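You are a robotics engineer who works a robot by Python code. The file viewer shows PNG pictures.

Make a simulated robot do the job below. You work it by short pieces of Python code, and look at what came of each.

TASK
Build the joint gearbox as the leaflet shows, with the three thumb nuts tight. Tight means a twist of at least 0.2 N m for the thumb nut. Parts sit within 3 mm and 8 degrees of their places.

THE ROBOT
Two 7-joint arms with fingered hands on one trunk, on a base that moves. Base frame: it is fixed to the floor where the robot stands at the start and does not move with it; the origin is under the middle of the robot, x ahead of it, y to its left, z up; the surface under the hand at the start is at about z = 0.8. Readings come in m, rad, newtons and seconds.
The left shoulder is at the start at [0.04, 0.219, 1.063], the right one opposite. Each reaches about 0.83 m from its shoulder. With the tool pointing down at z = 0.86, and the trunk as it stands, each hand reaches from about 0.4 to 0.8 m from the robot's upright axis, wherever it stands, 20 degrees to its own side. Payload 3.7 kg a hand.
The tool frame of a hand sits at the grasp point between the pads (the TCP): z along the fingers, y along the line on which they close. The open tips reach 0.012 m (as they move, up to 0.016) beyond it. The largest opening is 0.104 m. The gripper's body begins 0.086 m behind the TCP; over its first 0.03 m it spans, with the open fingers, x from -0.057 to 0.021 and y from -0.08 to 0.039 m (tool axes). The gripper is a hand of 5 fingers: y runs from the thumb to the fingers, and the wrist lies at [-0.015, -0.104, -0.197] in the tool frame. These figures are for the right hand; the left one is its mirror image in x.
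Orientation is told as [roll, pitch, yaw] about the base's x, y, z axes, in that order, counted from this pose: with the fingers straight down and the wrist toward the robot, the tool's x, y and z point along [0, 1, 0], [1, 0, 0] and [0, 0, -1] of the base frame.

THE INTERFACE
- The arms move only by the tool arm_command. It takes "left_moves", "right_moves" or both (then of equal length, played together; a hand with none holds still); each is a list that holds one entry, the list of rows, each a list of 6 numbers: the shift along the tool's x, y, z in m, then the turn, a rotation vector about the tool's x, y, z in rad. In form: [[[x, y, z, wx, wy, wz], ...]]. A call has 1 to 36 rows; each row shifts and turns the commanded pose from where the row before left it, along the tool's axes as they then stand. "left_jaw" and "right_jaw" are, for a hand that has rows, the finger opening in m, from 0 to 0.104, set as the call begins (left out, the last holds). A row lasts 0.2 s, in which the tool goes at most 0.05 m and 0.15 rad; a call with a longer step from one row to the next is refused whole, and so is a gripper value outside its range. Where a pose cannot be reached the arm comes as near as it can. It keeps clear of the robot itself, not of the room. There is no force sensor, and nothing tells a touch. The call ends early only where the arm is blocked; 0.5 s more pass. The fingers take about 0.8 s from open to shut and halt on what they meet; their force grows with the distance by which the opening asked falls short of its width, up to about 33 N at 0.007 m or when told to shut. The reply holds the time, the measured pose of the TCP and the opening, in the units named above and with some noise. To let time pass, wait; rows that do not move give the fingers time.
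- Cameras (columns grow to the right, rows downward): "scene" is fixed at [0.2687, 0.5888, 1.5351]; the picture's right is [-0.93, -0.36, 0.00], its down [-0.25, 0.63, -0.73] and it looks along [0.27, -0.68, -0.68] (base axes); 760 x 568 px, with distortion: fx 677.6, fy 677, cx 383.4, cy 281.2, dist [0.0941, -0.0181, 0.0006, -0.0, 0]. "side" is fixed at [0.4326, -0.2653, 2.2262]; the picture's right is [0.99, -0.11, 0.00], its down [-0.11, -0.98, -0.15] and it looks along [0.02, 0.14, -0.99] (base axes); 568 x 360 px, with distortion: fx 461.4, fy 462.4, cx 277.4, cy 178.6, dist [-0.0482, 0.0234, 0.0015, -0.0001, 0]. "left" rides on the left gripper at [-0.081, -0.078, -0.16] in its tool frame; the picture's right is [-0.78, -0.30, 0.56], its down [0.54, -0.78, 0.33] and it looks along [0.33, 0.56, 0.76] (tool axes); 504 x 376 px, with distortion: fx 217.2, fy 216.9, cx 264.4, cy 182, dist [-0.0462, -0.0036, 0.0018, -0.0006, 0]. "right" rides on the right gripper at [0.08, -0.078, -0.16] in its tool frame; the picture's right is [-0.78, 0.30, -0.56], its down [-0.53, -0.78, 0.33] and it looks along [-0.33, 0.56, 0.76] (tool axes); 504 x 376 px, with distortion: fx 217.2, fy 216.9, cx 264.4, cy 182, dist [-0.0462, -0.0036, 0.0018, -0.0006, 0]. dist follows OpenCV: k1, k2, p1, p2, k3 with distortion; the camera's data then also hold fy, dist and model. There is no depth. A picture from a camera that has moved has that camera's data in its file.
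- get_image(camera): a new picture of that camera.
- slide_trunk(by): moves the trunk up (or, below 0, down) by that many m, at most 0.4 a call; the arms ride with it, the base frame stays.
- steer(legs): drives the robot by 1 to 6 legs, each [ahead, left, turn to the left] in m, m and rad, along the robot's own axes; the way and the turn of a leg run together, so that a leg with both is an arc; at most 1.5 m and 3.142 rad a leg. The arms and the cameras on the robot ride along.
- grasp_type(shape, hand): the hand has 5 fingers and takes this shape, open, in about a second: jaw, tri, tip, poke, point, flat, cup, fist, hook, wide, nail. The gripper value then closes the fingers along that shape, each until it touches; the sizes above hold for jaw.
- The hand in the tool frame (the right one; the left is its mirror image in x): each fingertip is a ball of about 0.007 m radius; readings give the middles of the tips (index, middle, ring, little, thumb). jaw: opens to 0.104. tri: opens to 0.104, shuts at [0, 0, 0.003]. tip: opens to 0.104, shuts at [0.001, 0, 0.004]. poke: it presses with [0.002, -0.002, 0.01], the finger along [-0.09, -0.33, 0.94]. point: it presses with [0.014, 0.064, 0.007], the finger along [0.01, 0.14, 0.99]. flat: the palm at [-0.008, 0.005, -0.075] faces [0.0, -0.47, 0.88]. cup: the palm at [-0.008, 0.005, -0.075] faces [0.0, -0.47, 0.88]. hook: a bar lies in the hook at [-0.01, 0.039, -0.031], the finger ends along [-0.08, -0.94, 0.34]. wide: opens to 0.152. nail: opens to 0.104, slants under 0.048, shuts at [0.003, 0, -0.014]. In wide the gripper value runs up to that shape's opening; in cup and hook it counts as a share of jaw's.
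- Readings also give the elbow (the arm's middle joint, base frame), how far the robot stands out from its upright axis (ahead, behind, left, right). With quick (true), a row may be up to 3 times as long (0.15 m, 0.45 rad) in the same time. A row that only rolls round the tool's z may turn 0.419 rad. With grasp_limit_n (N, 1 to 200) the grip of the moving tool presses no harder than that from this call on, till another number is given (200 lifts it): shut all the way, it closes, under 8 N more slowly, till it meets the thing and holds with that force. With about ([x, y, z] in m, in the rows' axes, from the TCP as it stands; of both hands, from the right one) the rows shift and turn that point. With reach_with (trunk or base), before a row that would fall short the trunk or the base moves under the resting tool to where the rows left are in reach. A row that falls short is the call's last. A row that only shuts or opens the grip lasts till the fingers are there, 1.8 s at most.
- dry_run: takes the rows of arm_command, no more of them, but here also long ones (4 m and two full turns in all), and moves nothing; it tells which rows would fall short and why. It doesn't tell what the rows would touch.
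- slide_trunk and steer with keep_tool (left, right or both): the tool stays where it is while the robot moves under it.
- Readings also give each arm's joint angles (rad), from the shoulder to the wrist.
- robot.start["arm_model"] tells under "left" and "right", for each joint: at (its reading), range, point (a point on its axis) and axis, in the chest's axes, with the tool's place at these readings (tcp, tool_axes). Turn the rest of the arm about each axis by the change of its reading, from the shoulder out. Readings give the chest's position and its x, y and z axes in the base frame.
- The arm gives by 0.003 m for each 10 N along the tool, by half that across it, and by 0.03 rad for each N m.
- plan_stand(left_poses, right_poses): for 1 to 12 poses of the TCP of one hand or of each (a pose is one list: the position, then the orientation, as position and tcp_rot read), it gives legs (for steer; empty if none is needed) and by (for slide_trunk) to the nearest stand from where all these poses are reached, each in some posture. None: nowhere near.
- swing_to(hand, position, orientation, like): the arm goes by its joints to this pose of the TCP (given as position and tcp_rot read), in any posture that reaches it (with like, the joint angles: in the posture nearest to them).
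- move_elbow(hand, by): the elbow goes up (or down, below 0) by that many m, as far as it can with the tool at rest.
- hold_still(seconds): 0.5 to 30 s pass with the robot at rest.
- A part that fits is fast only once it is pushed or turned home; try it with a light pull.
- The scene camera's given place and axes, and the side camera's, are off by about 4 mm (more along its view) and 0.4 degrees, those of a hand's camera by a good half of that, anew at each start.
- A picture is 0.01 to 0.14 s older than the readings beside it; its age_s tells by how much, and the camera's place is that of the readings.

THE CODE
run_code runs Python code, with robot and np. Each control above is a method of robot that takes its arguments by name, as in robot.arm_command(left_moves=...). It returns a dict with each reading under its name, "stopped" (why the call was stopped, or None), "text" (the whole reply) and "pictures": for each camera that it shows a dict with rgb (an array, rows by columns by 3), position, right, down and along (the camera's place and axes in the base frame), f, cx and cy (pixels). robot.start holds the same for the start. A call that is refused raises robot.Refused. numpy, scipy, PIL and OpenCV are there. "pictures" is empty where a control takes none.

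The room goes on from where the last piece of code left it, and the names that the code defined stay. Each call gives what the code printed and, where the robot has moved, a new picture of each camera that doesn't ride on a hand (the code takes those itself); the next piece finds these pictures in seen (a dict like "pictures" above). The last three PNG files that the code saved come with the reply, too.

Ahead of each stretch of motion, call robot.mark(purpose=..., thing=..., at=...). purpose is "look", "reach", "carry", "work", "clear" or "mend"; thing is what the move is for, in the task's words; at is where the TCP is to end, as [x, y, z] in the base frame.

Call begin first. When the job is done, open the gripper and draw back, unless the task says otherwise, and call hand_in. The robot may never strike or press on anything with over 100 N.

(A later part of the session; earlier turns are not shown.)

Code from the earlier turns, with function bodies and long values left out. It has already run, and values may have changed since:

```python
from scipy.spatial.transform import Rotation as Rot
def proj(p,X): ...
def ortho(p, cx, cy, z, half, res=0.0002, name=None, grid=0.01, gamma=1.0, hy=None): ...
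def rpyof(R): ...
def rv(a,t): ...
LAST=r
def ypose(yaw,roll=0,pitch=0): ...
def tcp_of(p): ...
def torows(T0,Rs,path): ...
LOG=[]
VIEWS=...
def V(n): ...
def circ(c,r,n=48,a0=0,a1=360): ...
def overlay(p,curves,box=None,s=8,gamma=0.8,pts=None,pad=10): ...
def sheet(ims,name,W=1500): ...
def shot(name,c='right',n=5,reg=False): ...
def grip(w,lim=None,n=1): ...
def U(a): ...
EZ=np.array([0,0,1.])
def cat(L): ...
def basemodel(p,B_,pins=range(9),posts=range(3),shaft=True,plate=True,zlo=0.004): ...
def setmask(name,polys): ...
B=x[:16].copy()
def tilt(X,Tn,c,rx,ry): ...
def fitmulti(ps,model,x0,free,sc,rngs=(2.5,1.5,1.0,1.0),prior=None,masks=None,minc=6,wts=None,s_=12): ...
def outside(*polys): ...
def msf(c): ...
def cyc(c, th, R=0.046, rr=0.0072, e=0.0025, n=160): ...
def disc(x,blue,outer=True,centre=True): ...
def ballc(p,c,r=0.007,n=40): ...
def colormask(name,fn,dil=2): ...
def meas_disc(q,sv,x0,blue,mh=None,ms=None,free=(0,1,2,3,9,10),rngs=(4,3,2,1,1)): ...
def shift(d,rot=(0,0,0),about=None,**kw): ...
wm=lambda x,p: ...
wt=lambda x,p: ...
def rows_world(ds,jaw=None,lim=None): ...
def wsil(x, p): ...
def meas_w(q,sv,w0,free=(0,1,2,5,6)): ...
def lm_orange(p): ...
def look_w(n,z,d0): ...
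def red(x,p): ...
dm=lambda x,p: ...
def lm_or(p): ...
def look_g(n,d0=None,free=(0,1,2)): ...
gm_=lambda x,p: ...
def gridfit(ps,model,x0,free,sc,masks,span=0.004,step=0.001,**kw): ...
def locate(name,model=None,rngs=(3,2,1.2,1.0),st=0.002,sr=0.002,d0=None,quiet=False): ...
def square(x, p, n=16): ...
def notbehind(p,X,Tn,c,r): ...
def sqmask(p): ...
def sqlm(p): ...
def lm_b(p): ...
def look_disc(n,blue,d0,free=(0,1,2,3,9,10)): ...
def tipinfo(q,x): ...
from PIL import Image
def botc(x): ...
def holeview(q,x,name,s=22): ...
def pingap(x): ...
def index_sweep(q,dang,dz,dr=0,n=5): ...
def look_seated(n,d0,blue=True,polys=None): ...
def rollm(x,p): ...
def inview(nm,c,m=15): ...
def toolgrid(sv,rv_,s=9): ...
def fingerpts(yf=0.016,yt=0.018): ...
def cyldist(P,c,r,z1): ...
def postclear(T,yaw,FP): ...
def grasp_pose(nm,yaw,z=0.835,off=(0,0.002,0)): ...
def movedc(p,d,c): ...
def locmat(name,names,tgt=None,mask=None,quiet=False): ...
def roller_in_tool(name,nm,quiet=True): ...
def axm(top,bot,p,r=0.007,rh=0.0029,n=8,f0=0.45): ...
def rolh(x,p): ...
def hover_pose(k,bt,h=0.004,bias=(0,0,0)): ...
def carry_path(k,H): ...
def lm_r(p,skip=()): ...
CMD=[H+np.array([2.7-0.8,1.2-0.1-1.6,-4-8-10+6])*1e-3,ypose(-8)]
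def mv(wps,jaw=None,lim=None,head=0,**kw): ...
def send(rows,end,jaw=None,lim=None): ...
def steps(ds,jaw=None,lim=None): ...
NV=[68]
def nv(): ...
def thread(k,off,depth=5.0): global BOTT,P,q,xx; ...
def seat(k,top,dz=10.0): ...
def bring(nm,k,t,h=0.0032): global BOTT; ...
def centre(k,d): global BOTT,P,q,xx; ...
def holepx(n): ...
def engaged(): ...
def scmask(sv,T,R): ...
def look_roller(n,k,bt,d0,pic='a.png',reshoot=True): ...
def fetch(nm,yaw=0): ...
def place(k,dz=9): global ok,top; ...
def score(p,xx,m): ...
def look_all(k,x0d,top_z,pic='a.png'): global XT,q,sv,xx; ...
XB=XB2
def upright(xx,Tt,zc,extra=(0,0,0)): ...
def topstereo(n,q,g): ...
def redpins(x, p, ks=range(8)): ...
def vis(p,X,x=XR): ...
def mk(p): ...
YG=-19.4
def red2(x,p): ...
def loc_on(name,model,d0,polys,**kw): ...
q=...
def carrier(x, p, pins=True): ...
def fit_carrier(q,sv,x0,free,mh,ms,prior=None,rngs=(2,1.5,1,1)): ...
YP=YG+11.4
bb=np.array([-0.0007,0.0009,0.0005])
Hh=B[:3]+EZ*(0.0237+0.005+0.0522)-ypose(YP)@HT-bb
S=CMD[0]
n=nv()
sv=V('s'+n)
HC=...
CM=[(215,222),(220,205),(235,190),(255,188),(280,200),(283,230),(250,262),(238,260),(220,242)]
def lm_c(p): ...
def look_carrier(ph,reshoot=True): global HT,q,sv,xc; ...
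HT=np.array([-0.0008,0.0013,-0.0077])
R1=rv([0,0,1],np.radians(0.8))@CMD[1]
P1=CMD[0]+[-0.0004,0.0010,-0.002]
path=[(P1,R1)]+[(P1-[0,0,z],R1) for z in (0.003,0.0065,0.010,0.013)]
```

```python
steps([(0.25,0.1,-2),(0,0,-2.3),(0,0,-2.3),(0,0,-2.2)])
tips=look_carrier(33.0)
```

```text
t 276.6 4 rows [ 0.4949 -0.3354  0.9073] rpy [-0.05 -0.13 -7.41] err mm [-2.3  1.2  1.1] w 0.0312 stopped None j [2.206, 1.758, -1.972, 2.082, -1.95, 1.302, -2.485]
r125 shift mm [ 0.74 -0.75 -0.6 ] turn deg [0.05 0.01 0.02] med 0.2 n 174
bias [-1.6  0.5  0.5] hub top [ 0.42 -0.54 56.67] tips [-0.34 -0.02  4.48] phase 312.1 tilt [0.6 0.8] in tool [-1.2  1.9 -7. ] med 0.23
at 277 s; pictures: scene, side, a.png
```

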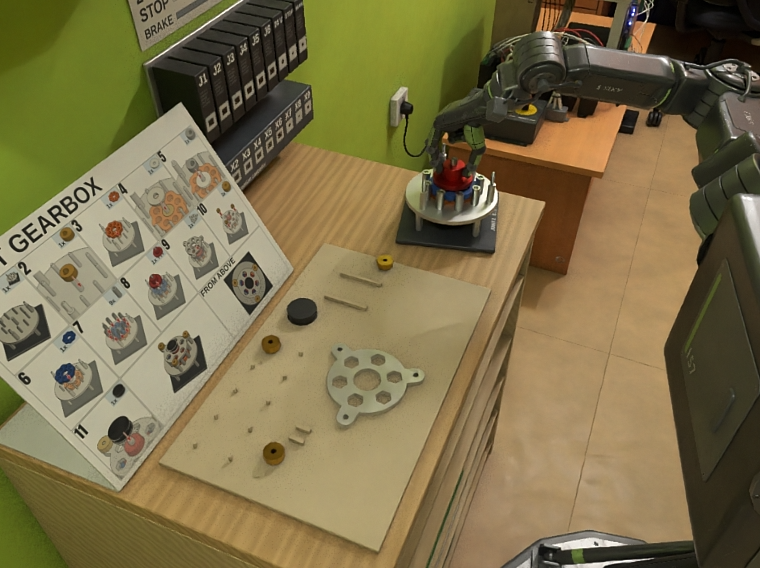

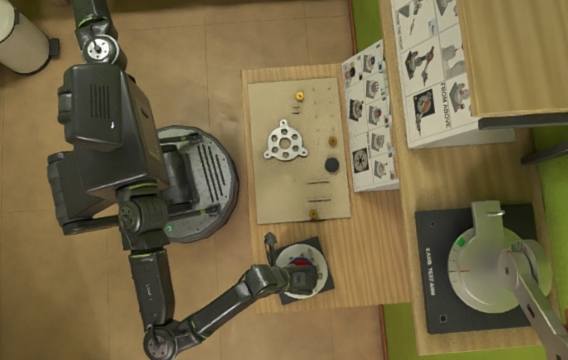

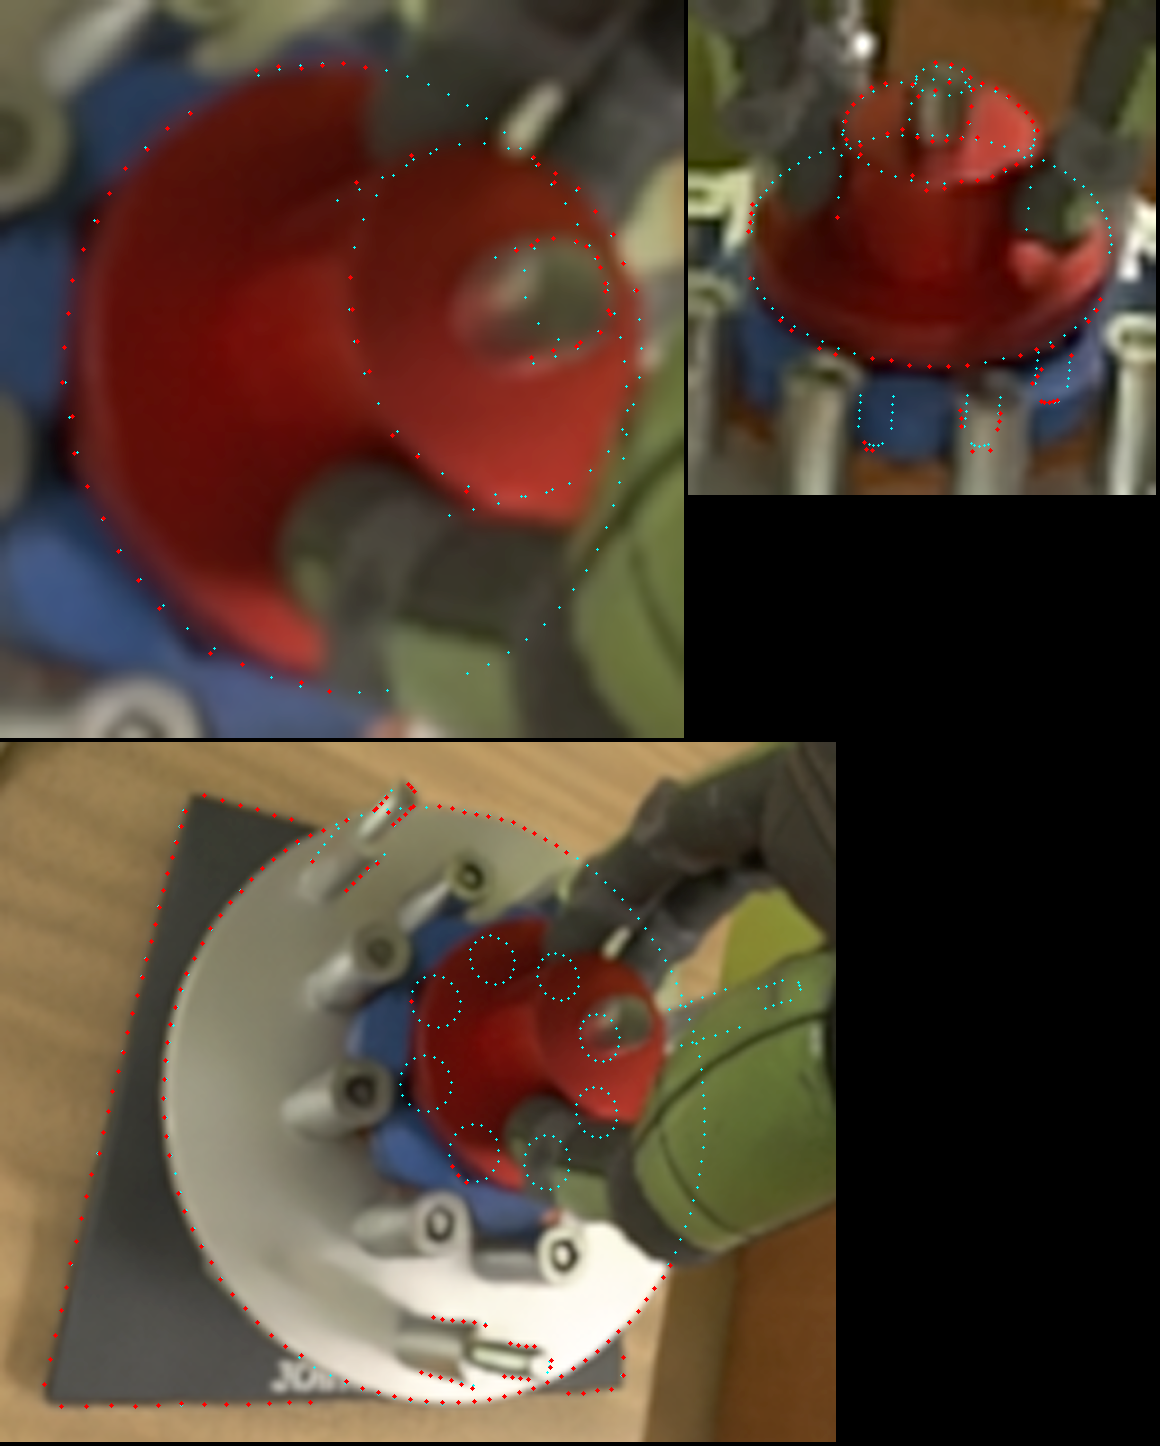

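```python
steps([(0,0,-2),(0,0,-1.6)])
robot.mark(purpose='clear',thing='red carrier',at=[float(v) for v in CMD[0]])
grip(0.045)
n=nv();shot('r'+n);shot('s'+n,'scene',8);sv=V('s'+n);T,R=tcp_of(VIEWS['r'+n][0])
HC2=[(240,250),(244,241),(256,239),(268,245),(278,245),(285,215),(290,200),(272,196),(254,194),(254,185),(268,160),(310,135),(504,135),(504,376),(330,376),(290,285),(246,270)]
setmask('r'+n,[HC2,CM]);q=locate('r'+n,lambda p:cat([basemodel(p,B,pins=[],shaft=False,zlo=0.012),sqlm(p)]),rngs=(4,3,2,1.2,1),d0=CMD[0]+bb-T);Tt=T+q['d'][:3]
polys=[proj(sv,ballc(sv,Tt+R@np.array(t),r,12)) for t,r in [((0.009,0.03,0.003),0.009),((0.009,0.034,-0.006),0.009),((0,-0.03,0.003),0.010),((0,-0.033,-0.007),0.010)]]
xc,m,ims=fitmulti([q,sv],lambda x,p:carrier(x,p,False),np.r_[B[:3]+EZ*0.053,33,0,0],(0,1,2,4,5),[1e-3,1e-3,1e-3,1,1,1],rngs=(2,1.5,1,1),masks=[outside(HC2),outside(*polys)],minc=5,s_=9)
print(np.round((xc[:3]-B[:3])*1e3,2),np.round(xc[4:],1),'bias',np.round((Tt-CMD[0])*1e3,1))
sheet(ims+[overlay(sv,[],(405,135,505,220),9)],'a.png',1950)
```

```text
t 277.3 2 rows [ 0.4966 -0.3366  0.9054] rpy [-0.12 -0.21 -7.45] err mm [-0.7 -0.   2.8] w 0.0282 stopped None j [2.201, 1.756, -1.977, 2.08, -1.955, 1.292, -2.482]
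t 278.6 0 rows [ 0.4957 -0.3364  0.9043] rpy [-0.15 -0.19 -7.52] err mm None w 0.0456 stopped None j [2.199, 1.758, -1.977, 2.08, -1.957, 1.292, -2.484]
r126 shift mm [ 0.67  0.31 -0.53] turn deg [0.07 0.05 0.07] med 0.19 n 169
[ 0.74  1.07 54.07] [-4.3 -0. ] bias [-0.9  0.5  1.1]
at 279 s; pictures: scene, side, a.png
```

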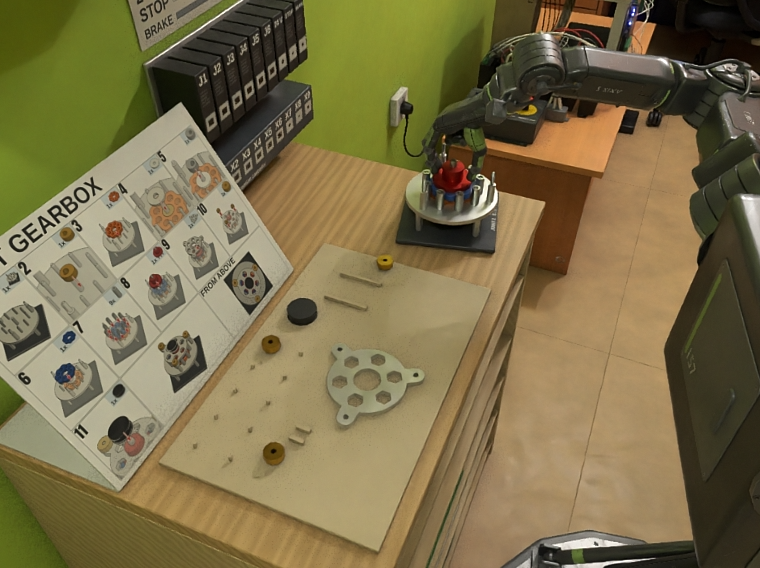

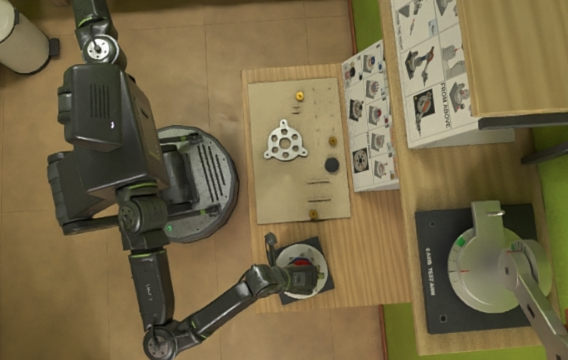

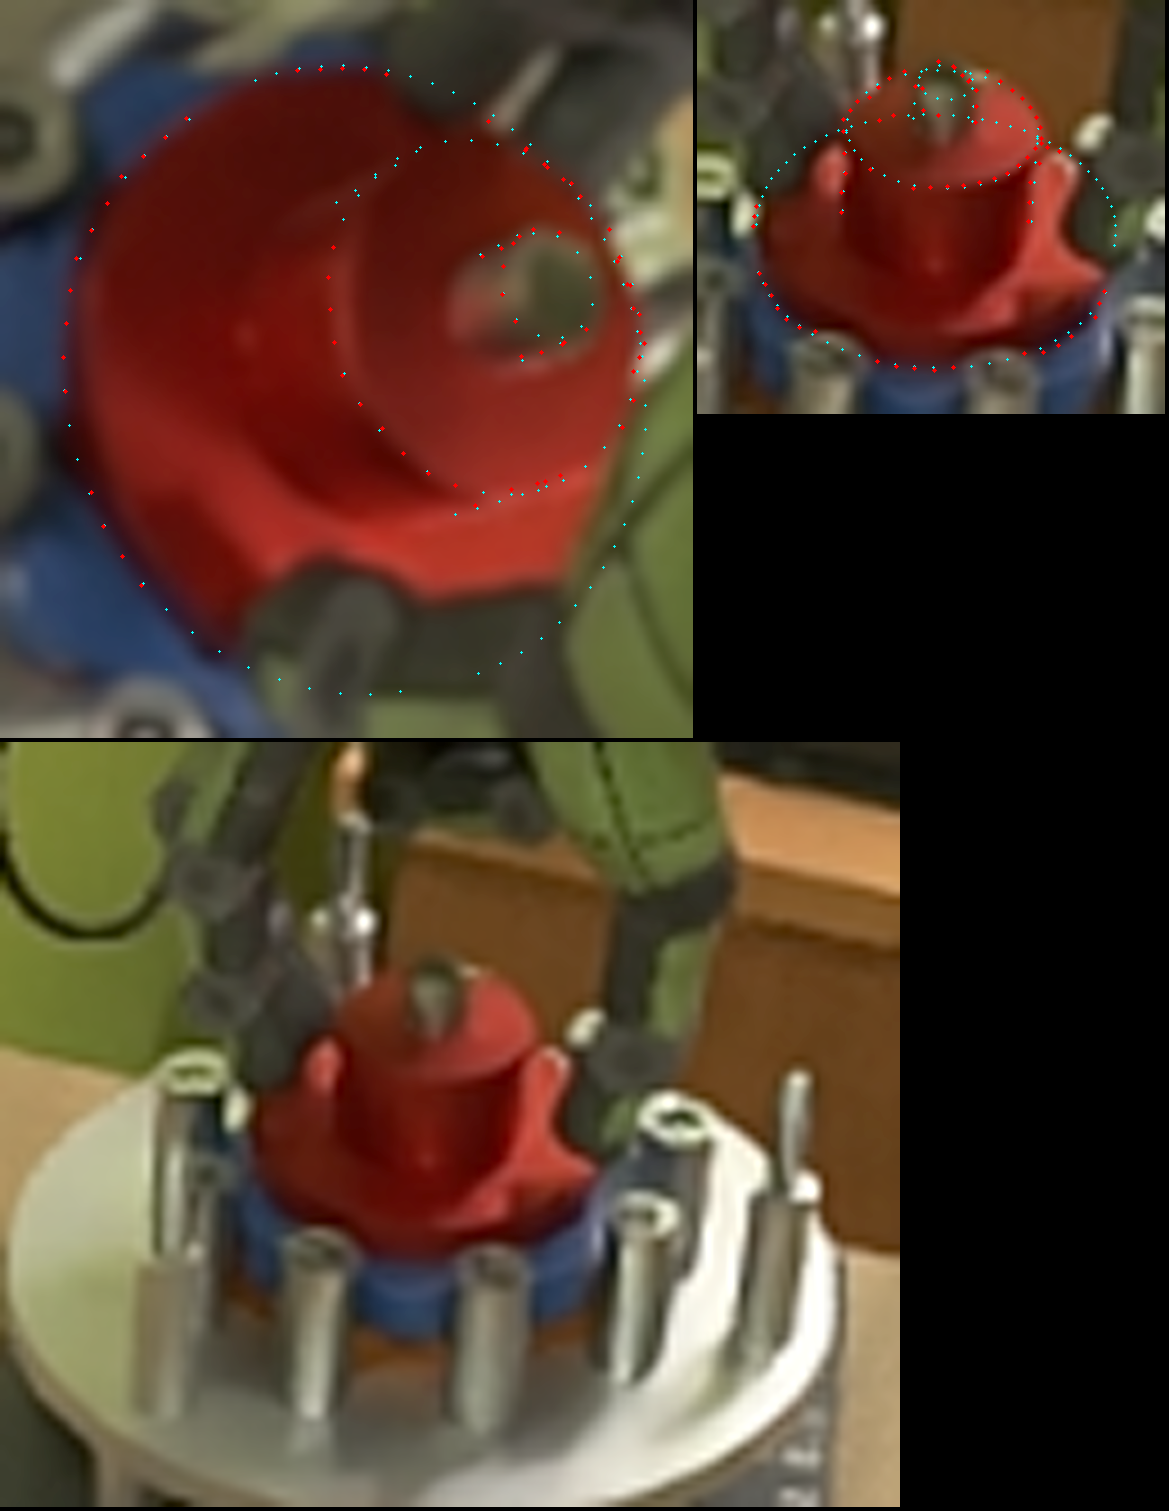

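```python
q61=locmat('r61',['rA4','rB4','rA3','rB3','rA2','rB2','rB1','rA1','nut1','cv1','cv2'],quiet=True)
im=ortho(q61,0.51,0.06,0.8141,0.075,res=0.00018,gamma=0.8)
im2=ortho(V('s126'),0.4939,0.0555,0.8141,0.085,res=0.0002,gamma=0.8)
sheet([im,im2],'a.png',1900)
```

```text
at 279 s; pictures: a.png
```

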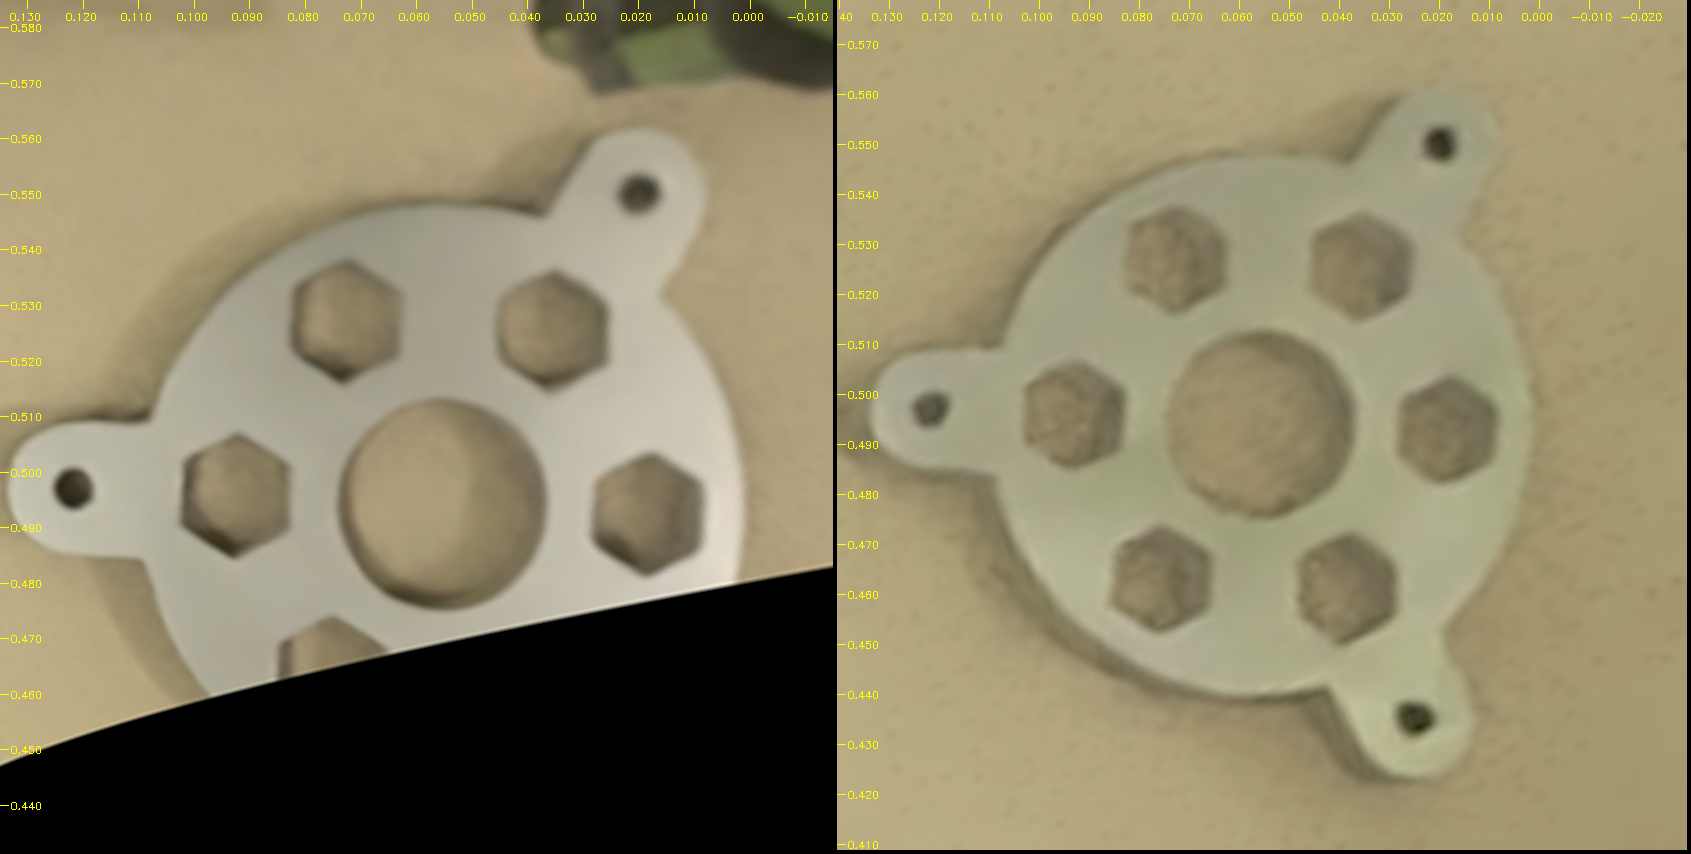

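```python
def seg(a,b,n):
    f=np.linspace(0,1,n)[:,None];t=(b-a)/np.linalg.norm(b-a);return a+(b-a)*f,np.tile(t,(n,1))
def cover(x,p=None,parts='rehcx'):
    # x: cx,cy,ztop,phase(ear),Rrim,Rear,rear,rhole,rc,Rhex,ahex,rx,ry
    c=np.array(x[:3]);L=[]
    for j in range(3):
        a=x[3]+120*j;e=c+x[5]*U(a)
        if 'r' in parts: L.append(circ(c,x[4],30,a+17,a+106))
        if 'e' in parts:
            L.append(circ(e,x[6],14,a-90,a+103))
            for s in (-1,1): L.append(seg(c+0.056*U(a)+s*x[6]*U(a+90),c+0.063*U(a)+s*x[6]*U(a+90),3))
        if 'h' in parts: L.append(circ(e,x[7],14))
    if 'c' in parts: L.append(circ(c,x[8],36))
    if 'x' in parts:
        for j in range(6):
            a=x[3]+60*j;h=c+x[9]*U(a)
            for i in range(6): m=h+x[10]*U(a+60*i);L.append(seg(m-0.003*U(a+60*i+90),m+0.003*U(a+60*i+90),3))
    return tilt(*cat(L),c,x[11],x[12])
scC=[1e-3,1e-3,1e-3,1,1e-3,1e-3,1e-3,1e-3,1e-3,1e-3,1e-3,1,1]
x0=np.array([0.4939,0.0555,0.8141,87.5,0.0547,0.066,0.012,0.0035,0.019,0.0373,0.0097,0,0])
XC,m,ims=fitmulti([q61,V('s126')],cover,x0,range(11),scC,rngs=(2,1.5,1,1),s_=5,minc=5)
print(np.round(XC,5),m);sheet(ims,'a.png',1900)
for r in LOG:
    if r['right_shape'] in('tri','tip') and r['right_gripper_width']>0.075: print(r['t'],r['right_shape'],r['right_gripper_width'],np.round(np.array(r['right_fingertips'])[[0,1,2,4]]*1e3,1).tolist(),r['right_position'])
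```

```text
[ 0.4941  0.0554  0.8138 87.4734  0.0541  0.0663  0.0118  0.0035  0.019   0.0372  0.0101  0.      0.    ] 0.14436762934199437
26.4 tip 0.0922 [[1.6, 59.1, 1.9], [-9.0, -3.6, -43.0], [-24.6, -7.0, -55.6], [0.2, -59.4, 1.7]] [0.4496, 0.2095, 0.8604]
41.1 tip 0.0878 [[-0.3, 50.3, 3.4], [-8.5, -3.8, -47.1], [-24.4, -6.4, -55.2], [0.2, -52.6, 3.0]] [0.4528, 0.1952, 0.8232]
41.5 tip 0.0878 [[-0.3, 50.3, 3.4], [-8.5, -3.8, -47.1], [-24.4, -6.4, -55.2], [0.2, -52.6, 3.0]] [0.455, 0.196, 0.8201]
54.0 tip 0.0827 [[-0.5, 47.8, 5.0], [-8.0, -3.7, -47.1], [-25.0, -6.2, -58.6], [0.0, -50.3, 2.5]] [0.4884, -0.34, 0.8685]
58.3 tip 0.0802 [[-0.5, 47.8, 5.0], [-8.8, -3.8, -46.5], [-25.5, -6.7, -54.4], [0.0, -47.7, 3.0]] [0.4539, -0.0329, 0.8515]
68.9 tip 0.0955 [[-0.9, 55.4, 3.3], [-8.8, -3.3, -46.5], [-24.7, -7.5, -54.2], [0.8, -56.4, 3.0]] [0.4558, -0.0334, 0.8293]
86.8 tri 0.0963 [[8.2, 58.1, 3.0], [-8.8, 55.6, 3.4], [-24.6, -6.7, -56.6], [0.4, -57.9, 2.7]] [0.6401, -0.1019, 0.8822]
106.2 tip 0.0977 [[0.8, 57.9, 1.9], [-8.6, -4.1, -44.9], [-24.7, -6.9, -56.4], [0.0, -58.6, 1.7]] [0.4562, -0.1417, 0.8566]
108.1 tip 0.0843 [[-1.2, 43.7, 5.3], [-9.1, -2.0, -56.5], [-24.8, -5.8, -63.9], [0.0, -45.0, 4.2]] [0.4567, -0.1455, 0.8195]
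108.8 tip 0.0775 [[-0.8, 40.8, 4.5], [-8.4, -4.1, -54.9], [-24.7, -6.3, -61.9], [0.3, -42.1, 4.2]] [0.4569, -0.1455, 0.8194]
129.0 tip 0.081 [[-1.0, 48.0, 4.6], [-8.2, -3.7, -47.6], [-24.7, -6.8, -54.4], [-1.5, -49.1, 3.3]] [0.5018, -0.3125, 0.9456]
129.9 tri 0.1008 [[8.1, 57.3, 3.9], [-8.8, 54.6, 4.3], [-24.7, -6.8, -54.4], [-0.7, -59.2, 2.0]] [0.5016, -0.3126, 0.9454]
at 279 s; pictures: a.png
```

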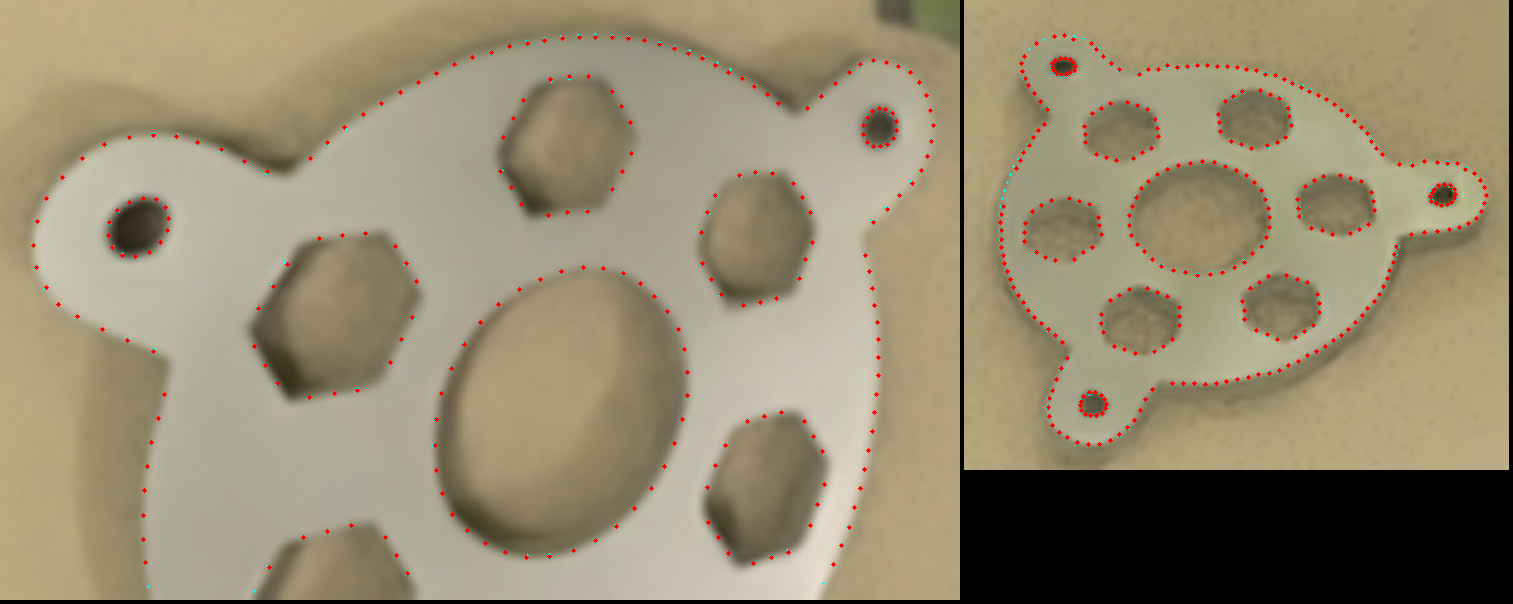

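```python
YC=XC[3]-60;CT=np.array([0,-0.0146,0.0042])  # cover top centre in tool at the grip
bm=np.array([-0.001,0.0018,-0.0006])
G=XC[:3]-ypose(YC)@CT-bm;print(G)
robot.mark(purpose='reach',thing='cover',at=[float(v) for v in G])
S=CMD[0];y0=np.degrees(rpyof(CMD[1])[2])
mv([(np.r_[S[:2],0.96],y0),(np.r_[S[:2]+0.25*(G-S)[:2],0.955],y0+0.25*(YC-y0)),(G+[0,0,0.065],YC),(G+[0,0,0.014],YC)],jaw=0.088,vend=0.008,acc=0.016,rnd=0.026)
n=nv();shot('r'+n);shot('s'+n,'scene',8);sv=V('s'+n)
print(np.round(np.array(LAST['right_fingertips'])[[0,1,4]]*1e3,1).tolist())
Image.fromarray(V('r'+n)['rgb'][100:376,130:380]).resize((1250,1380),Image.BICUBIC).save('b.png')
sheet([overlay(sv,[],(405,135,505,220),9),overlay(sv,[],(315,320,435,430),8)],'a.png',1950)
```

```text
[0.5081 0.0603 0.8186]
t 281.9 14 rows [0.5084 0.0624 0.8324] rpy [-0.2   0.22 27.13] err mm [ 0.3  2.1 -0.3] w 0.0882 stopped None j [1.843, 0.644, -2.002, 2.059, -2.166, 1.0, -1.784]
[[8.8, 51.2, 3.4], [-7.7, 51.5, 4.2], [-0.5, -51.9, 3.2]]
at 282 s; pictures: scene, side, b.png, a.png
```

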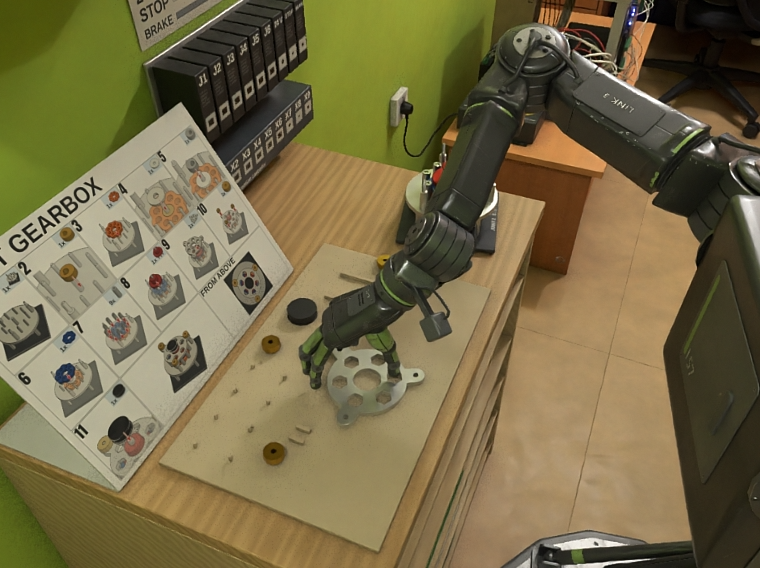

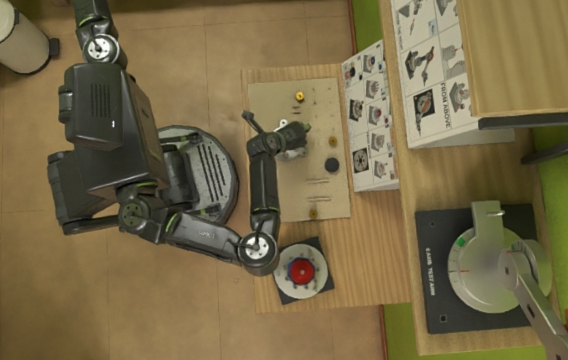

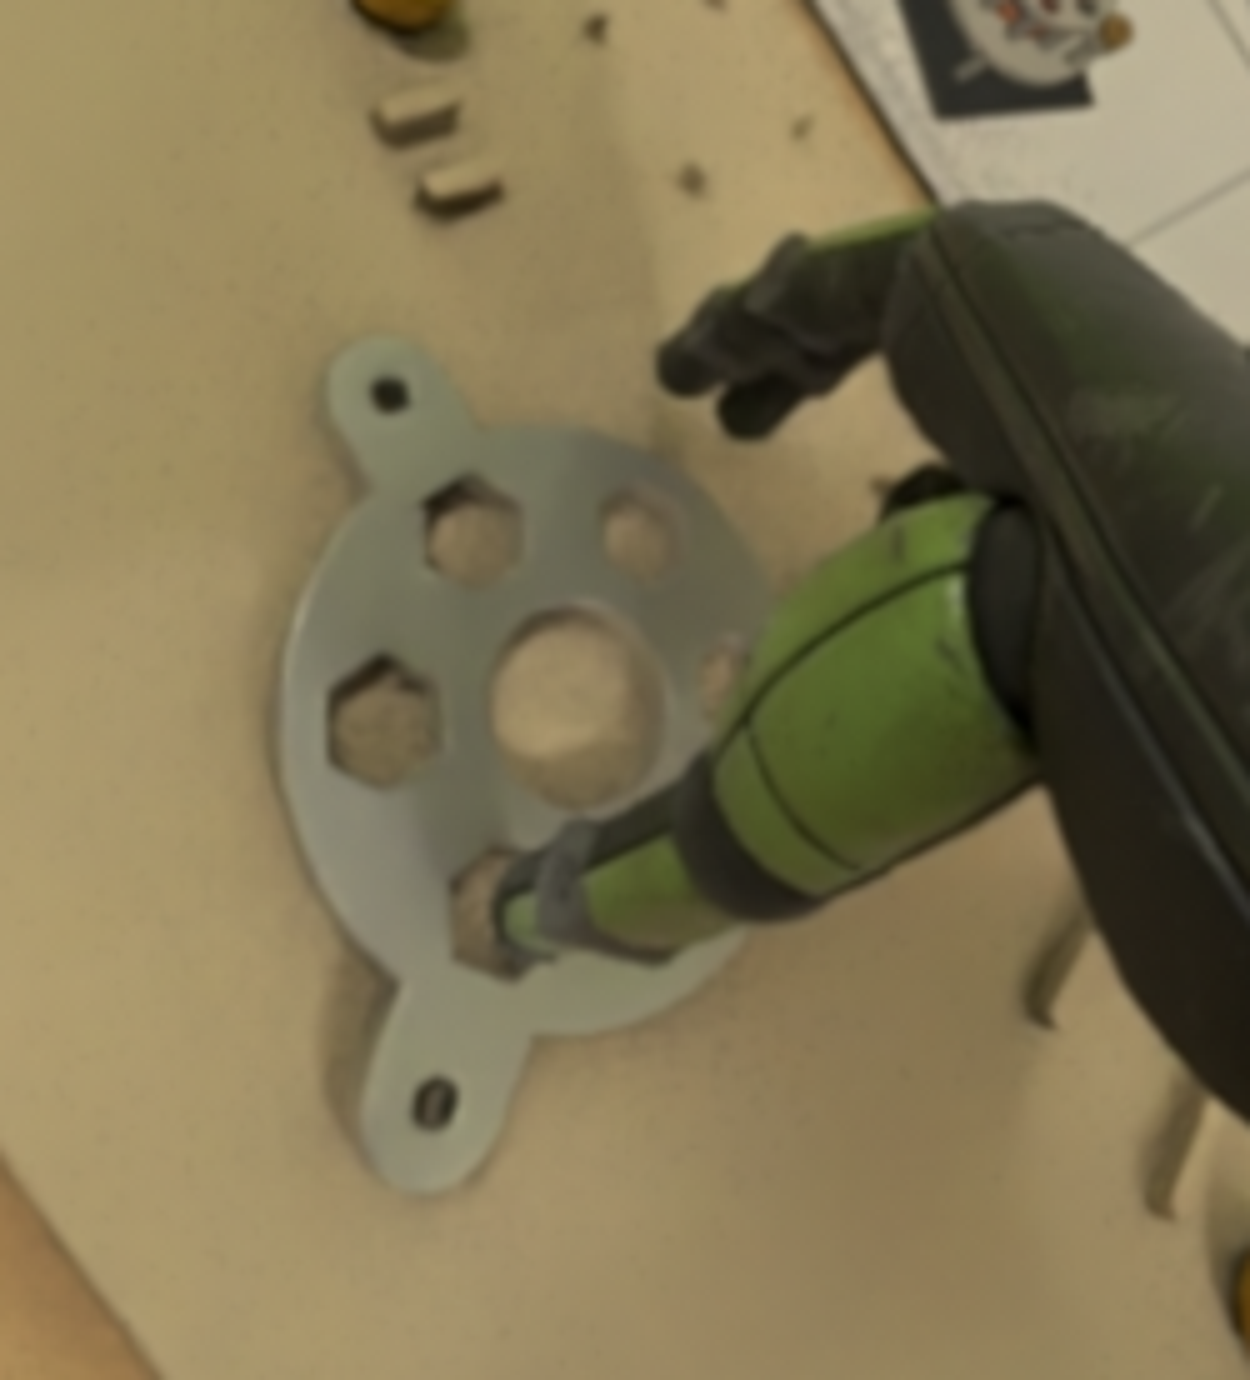

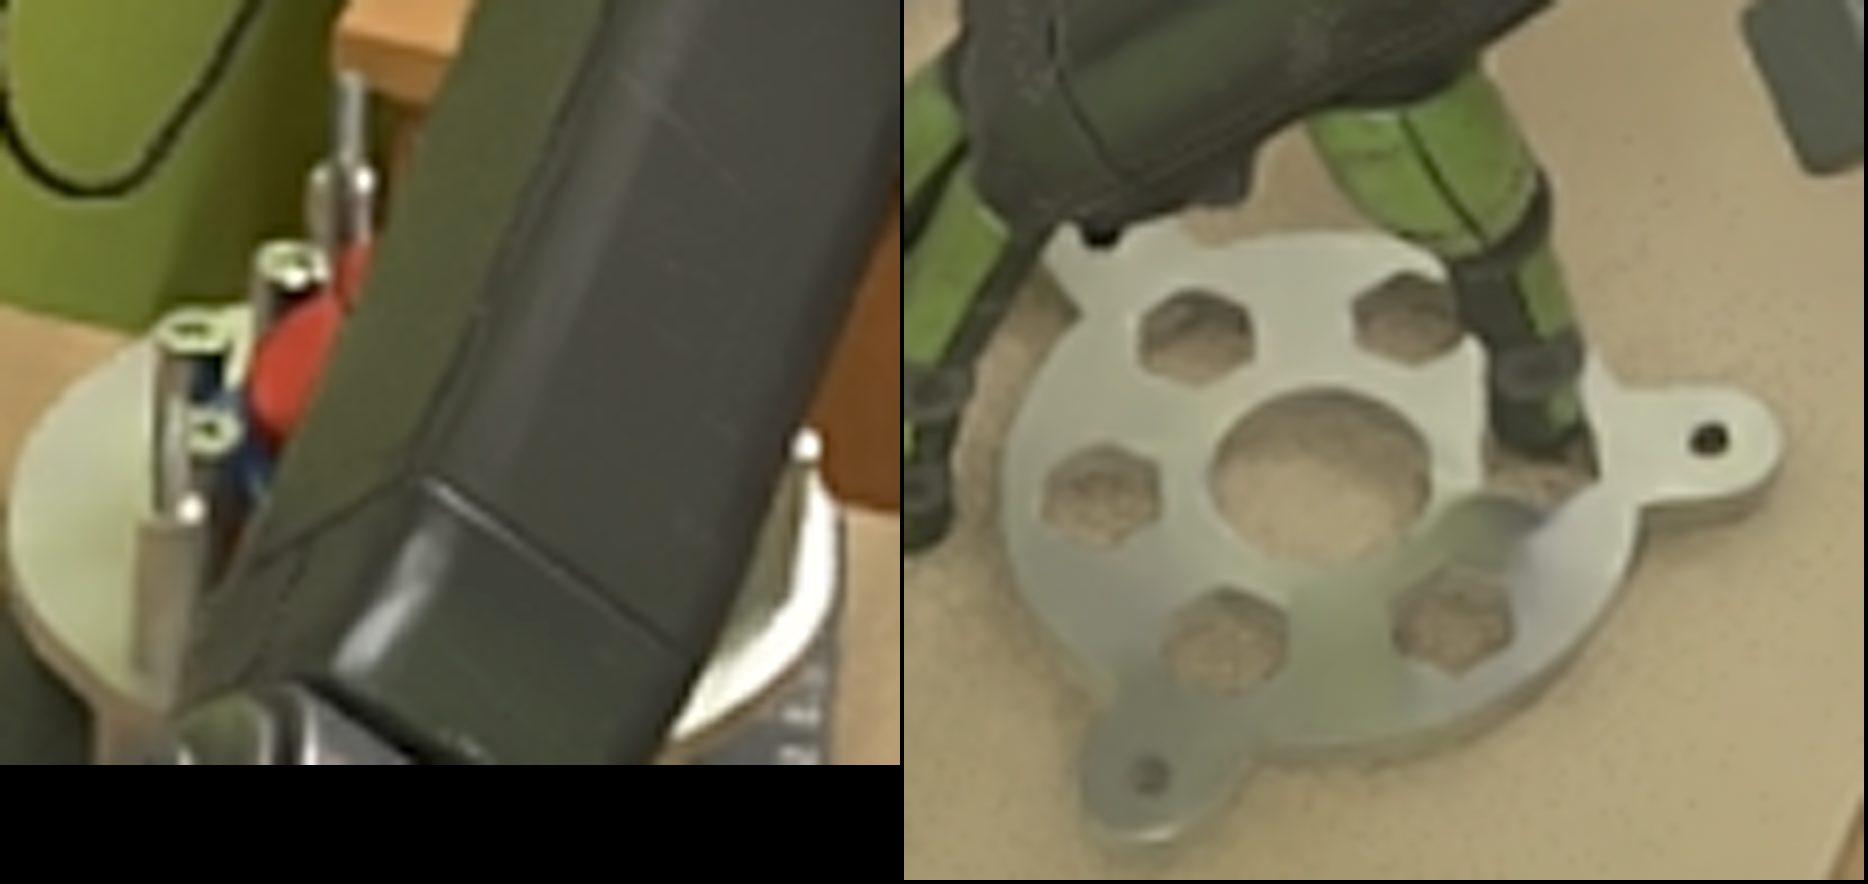

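```python
HV=[(227,283),(230,275),(246,262),(263,255),(272,246),(282,222),(303,200),(300,180),(282,190),(262,182),(258,168),(288,144),(320,136),(504,136),(504,376),(400,376),(340,258),(284,287),(262,295),(232,295)]
T,R=tcp_of(VIEWS['r'+n][0])
q,Tt,R,im=loc_on('r'+n,lambda p:cover(XC),CMD[0]+bm-T,[HV],s=5)
tp=np.array(LAST['right_fingertips']);hexc=XC[:3]+XC[9]*U(XC[3]+120)
ct=R.T@(XC[:3]-Tt);print('cover in tool',np.round(ct*1e3,1),'thumb off hex (tool axes)',np.round(R.T@(Tt+R@tp[4]-hexc)*1e3,1),'fingers r',[round(np.linalg.norm((Tt+R@tp[i]-XC[:3])[:2])*1e3,1) for i in (0,1)])
sheet([im,overlay(q,[ballc(q,Tt+R@tp[4],0.007)],(205,255,275,310),10),overlay(sv,[ballc(sv,Tt+R@tp[4],0.007)],(375,355,415,395),14)],'a.png',1950)
```

```text
r127 shift [-0.4  1.7 -1.5] bias [-0.1  3.8 -1.8] n 189 med 0.24
cover in tool [ -1.4 -16.3  17.1] thumb off hex (tool axes) [  1.2   1.6 -14.1] fingers r [np.float64(68.3), np.float64(68.1)]
at 282 s; pictures: a.png
```

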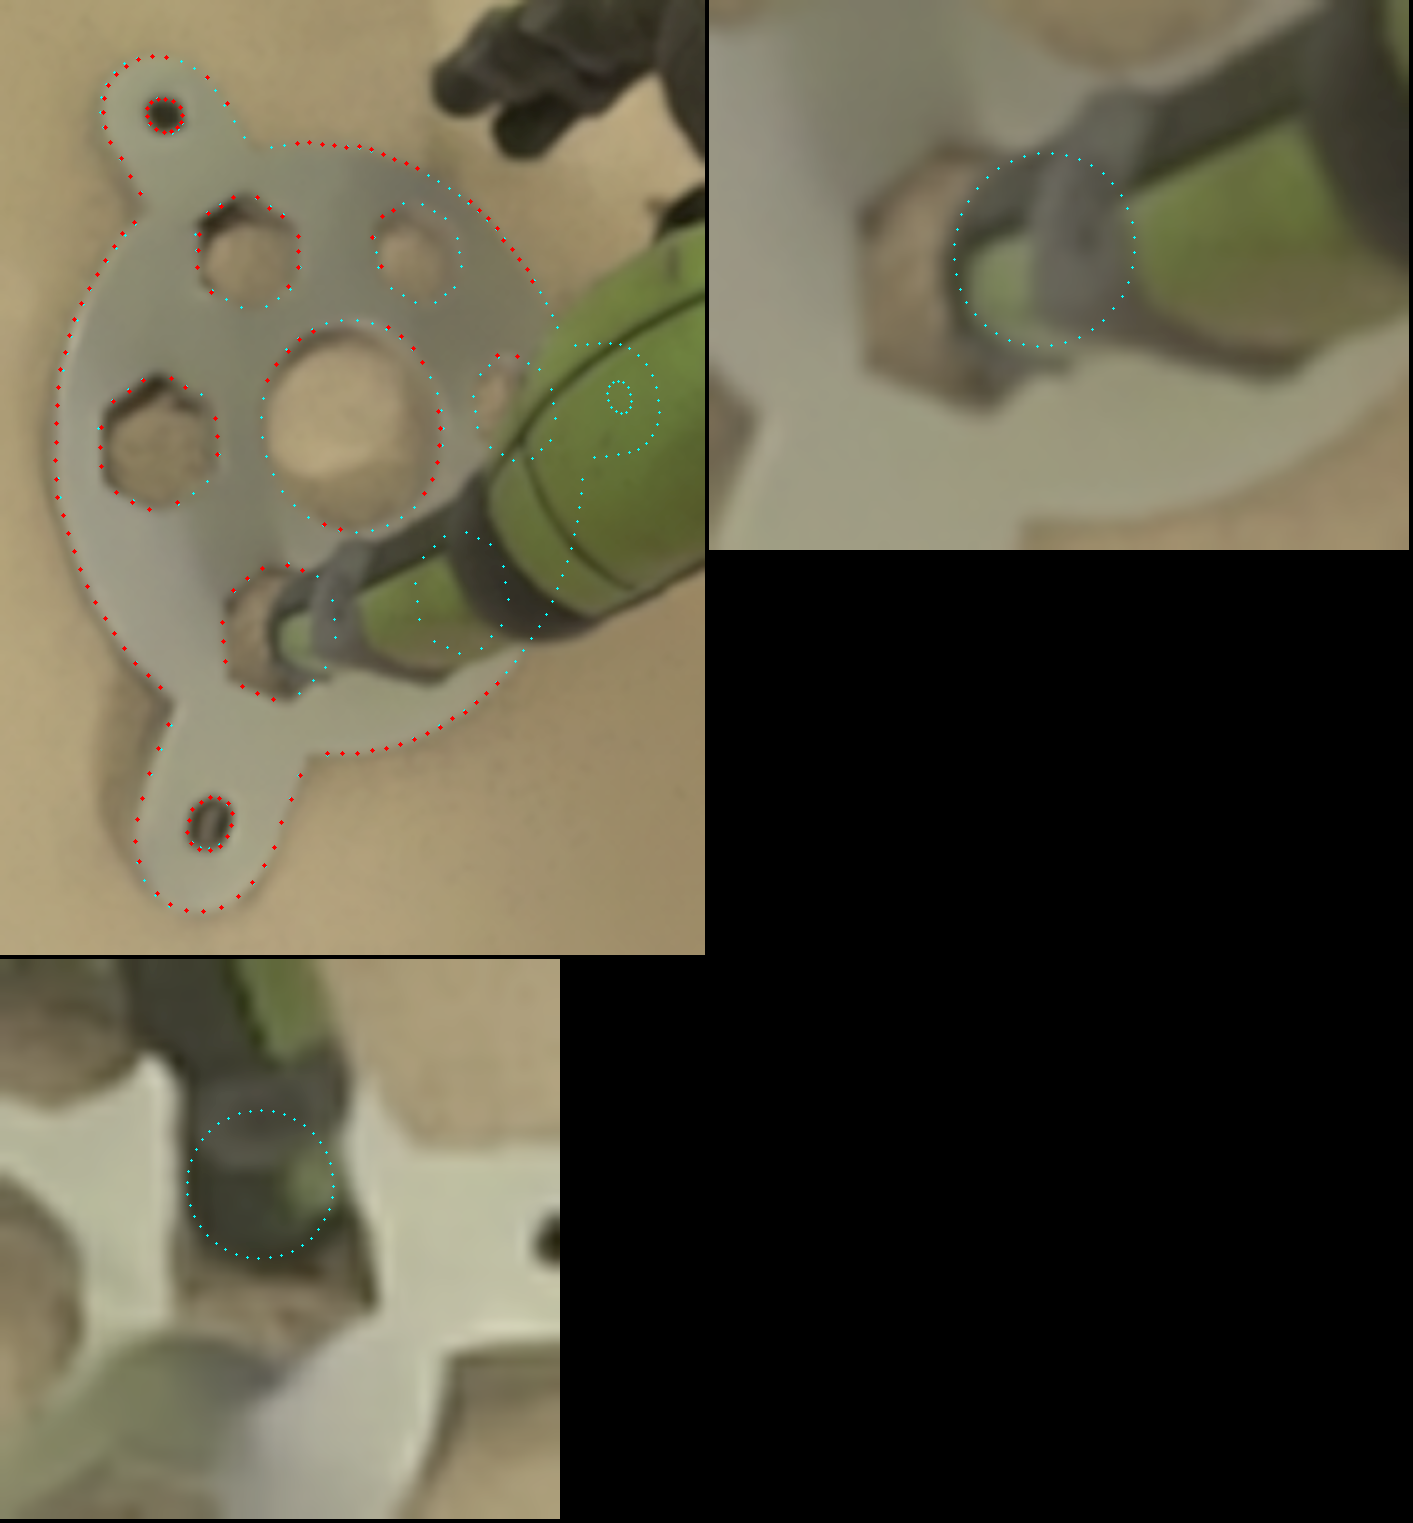

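```python
d=R@np.array([-1.1,-2.0,13.2])
steps([d*[0.8,0.8,0.25],d*[0.2,0.2,0.35],d*[0,0,0.27],d*[0,0,0.13]])
n=nv();shot('r'+n);shot('s'+n,'scene',8);sv=V('s'+n);T,R=tcp_of(VIEWS['r'+n][0])
q,Tt,R,im=loc_on('r'+n,lambda p:cover(XC),CMD[0]+[0,0.003,-0.001]-T,[HV],s=5)
tp=np.array(LAST['right_fingertips']);print(np.round(tp[[0,1,4]]*1e3,1).tolist())
ct=R.T@(XC[:3]-Tt);print('cover in tool',np.round(ct*1e3,1),'thumb off hex (tool axes)',np.round(R.T@(Tt+R@tp[4]-hexc)*1e3,1),'fingers r',[round(np.linalg.norm((Tt+R@tp[i]-XC[:3])[:2])*1e3,1) for i in (0,1)])
sheet([im,overlay(sv,[cover(XC)[0]],(295,335,435,430),8)],'a.png',1950)
```

```text
t 283.6 4 rows [0.5072 0.0592 0.8187] rpy [-0.22  0.2  27.1 ] err mm [ 0.4  0.8 -0.7] w 0.0881 stopped None j [1.815, 0.654, -2.014, 2.07, -2.215, 0.995, -1.765]
r128 shift [-0.9  0.8 -0.6] bias [-0.5  1.6 -1.4] n 179 med 0.22
[[8.8, 51.2, 3.4], [-8.7, 52.1, 3.8], [-0.5, -51.9, 3.2]]
cover in tool [  1.5 -12.9   4.3] thumb off hex (tool axes) [-1.7 -1.8 -1.2] fingers r [np.float64(64.5), np.float64(65.8)]
at 284 s; pictures: scene, side, a.png
```

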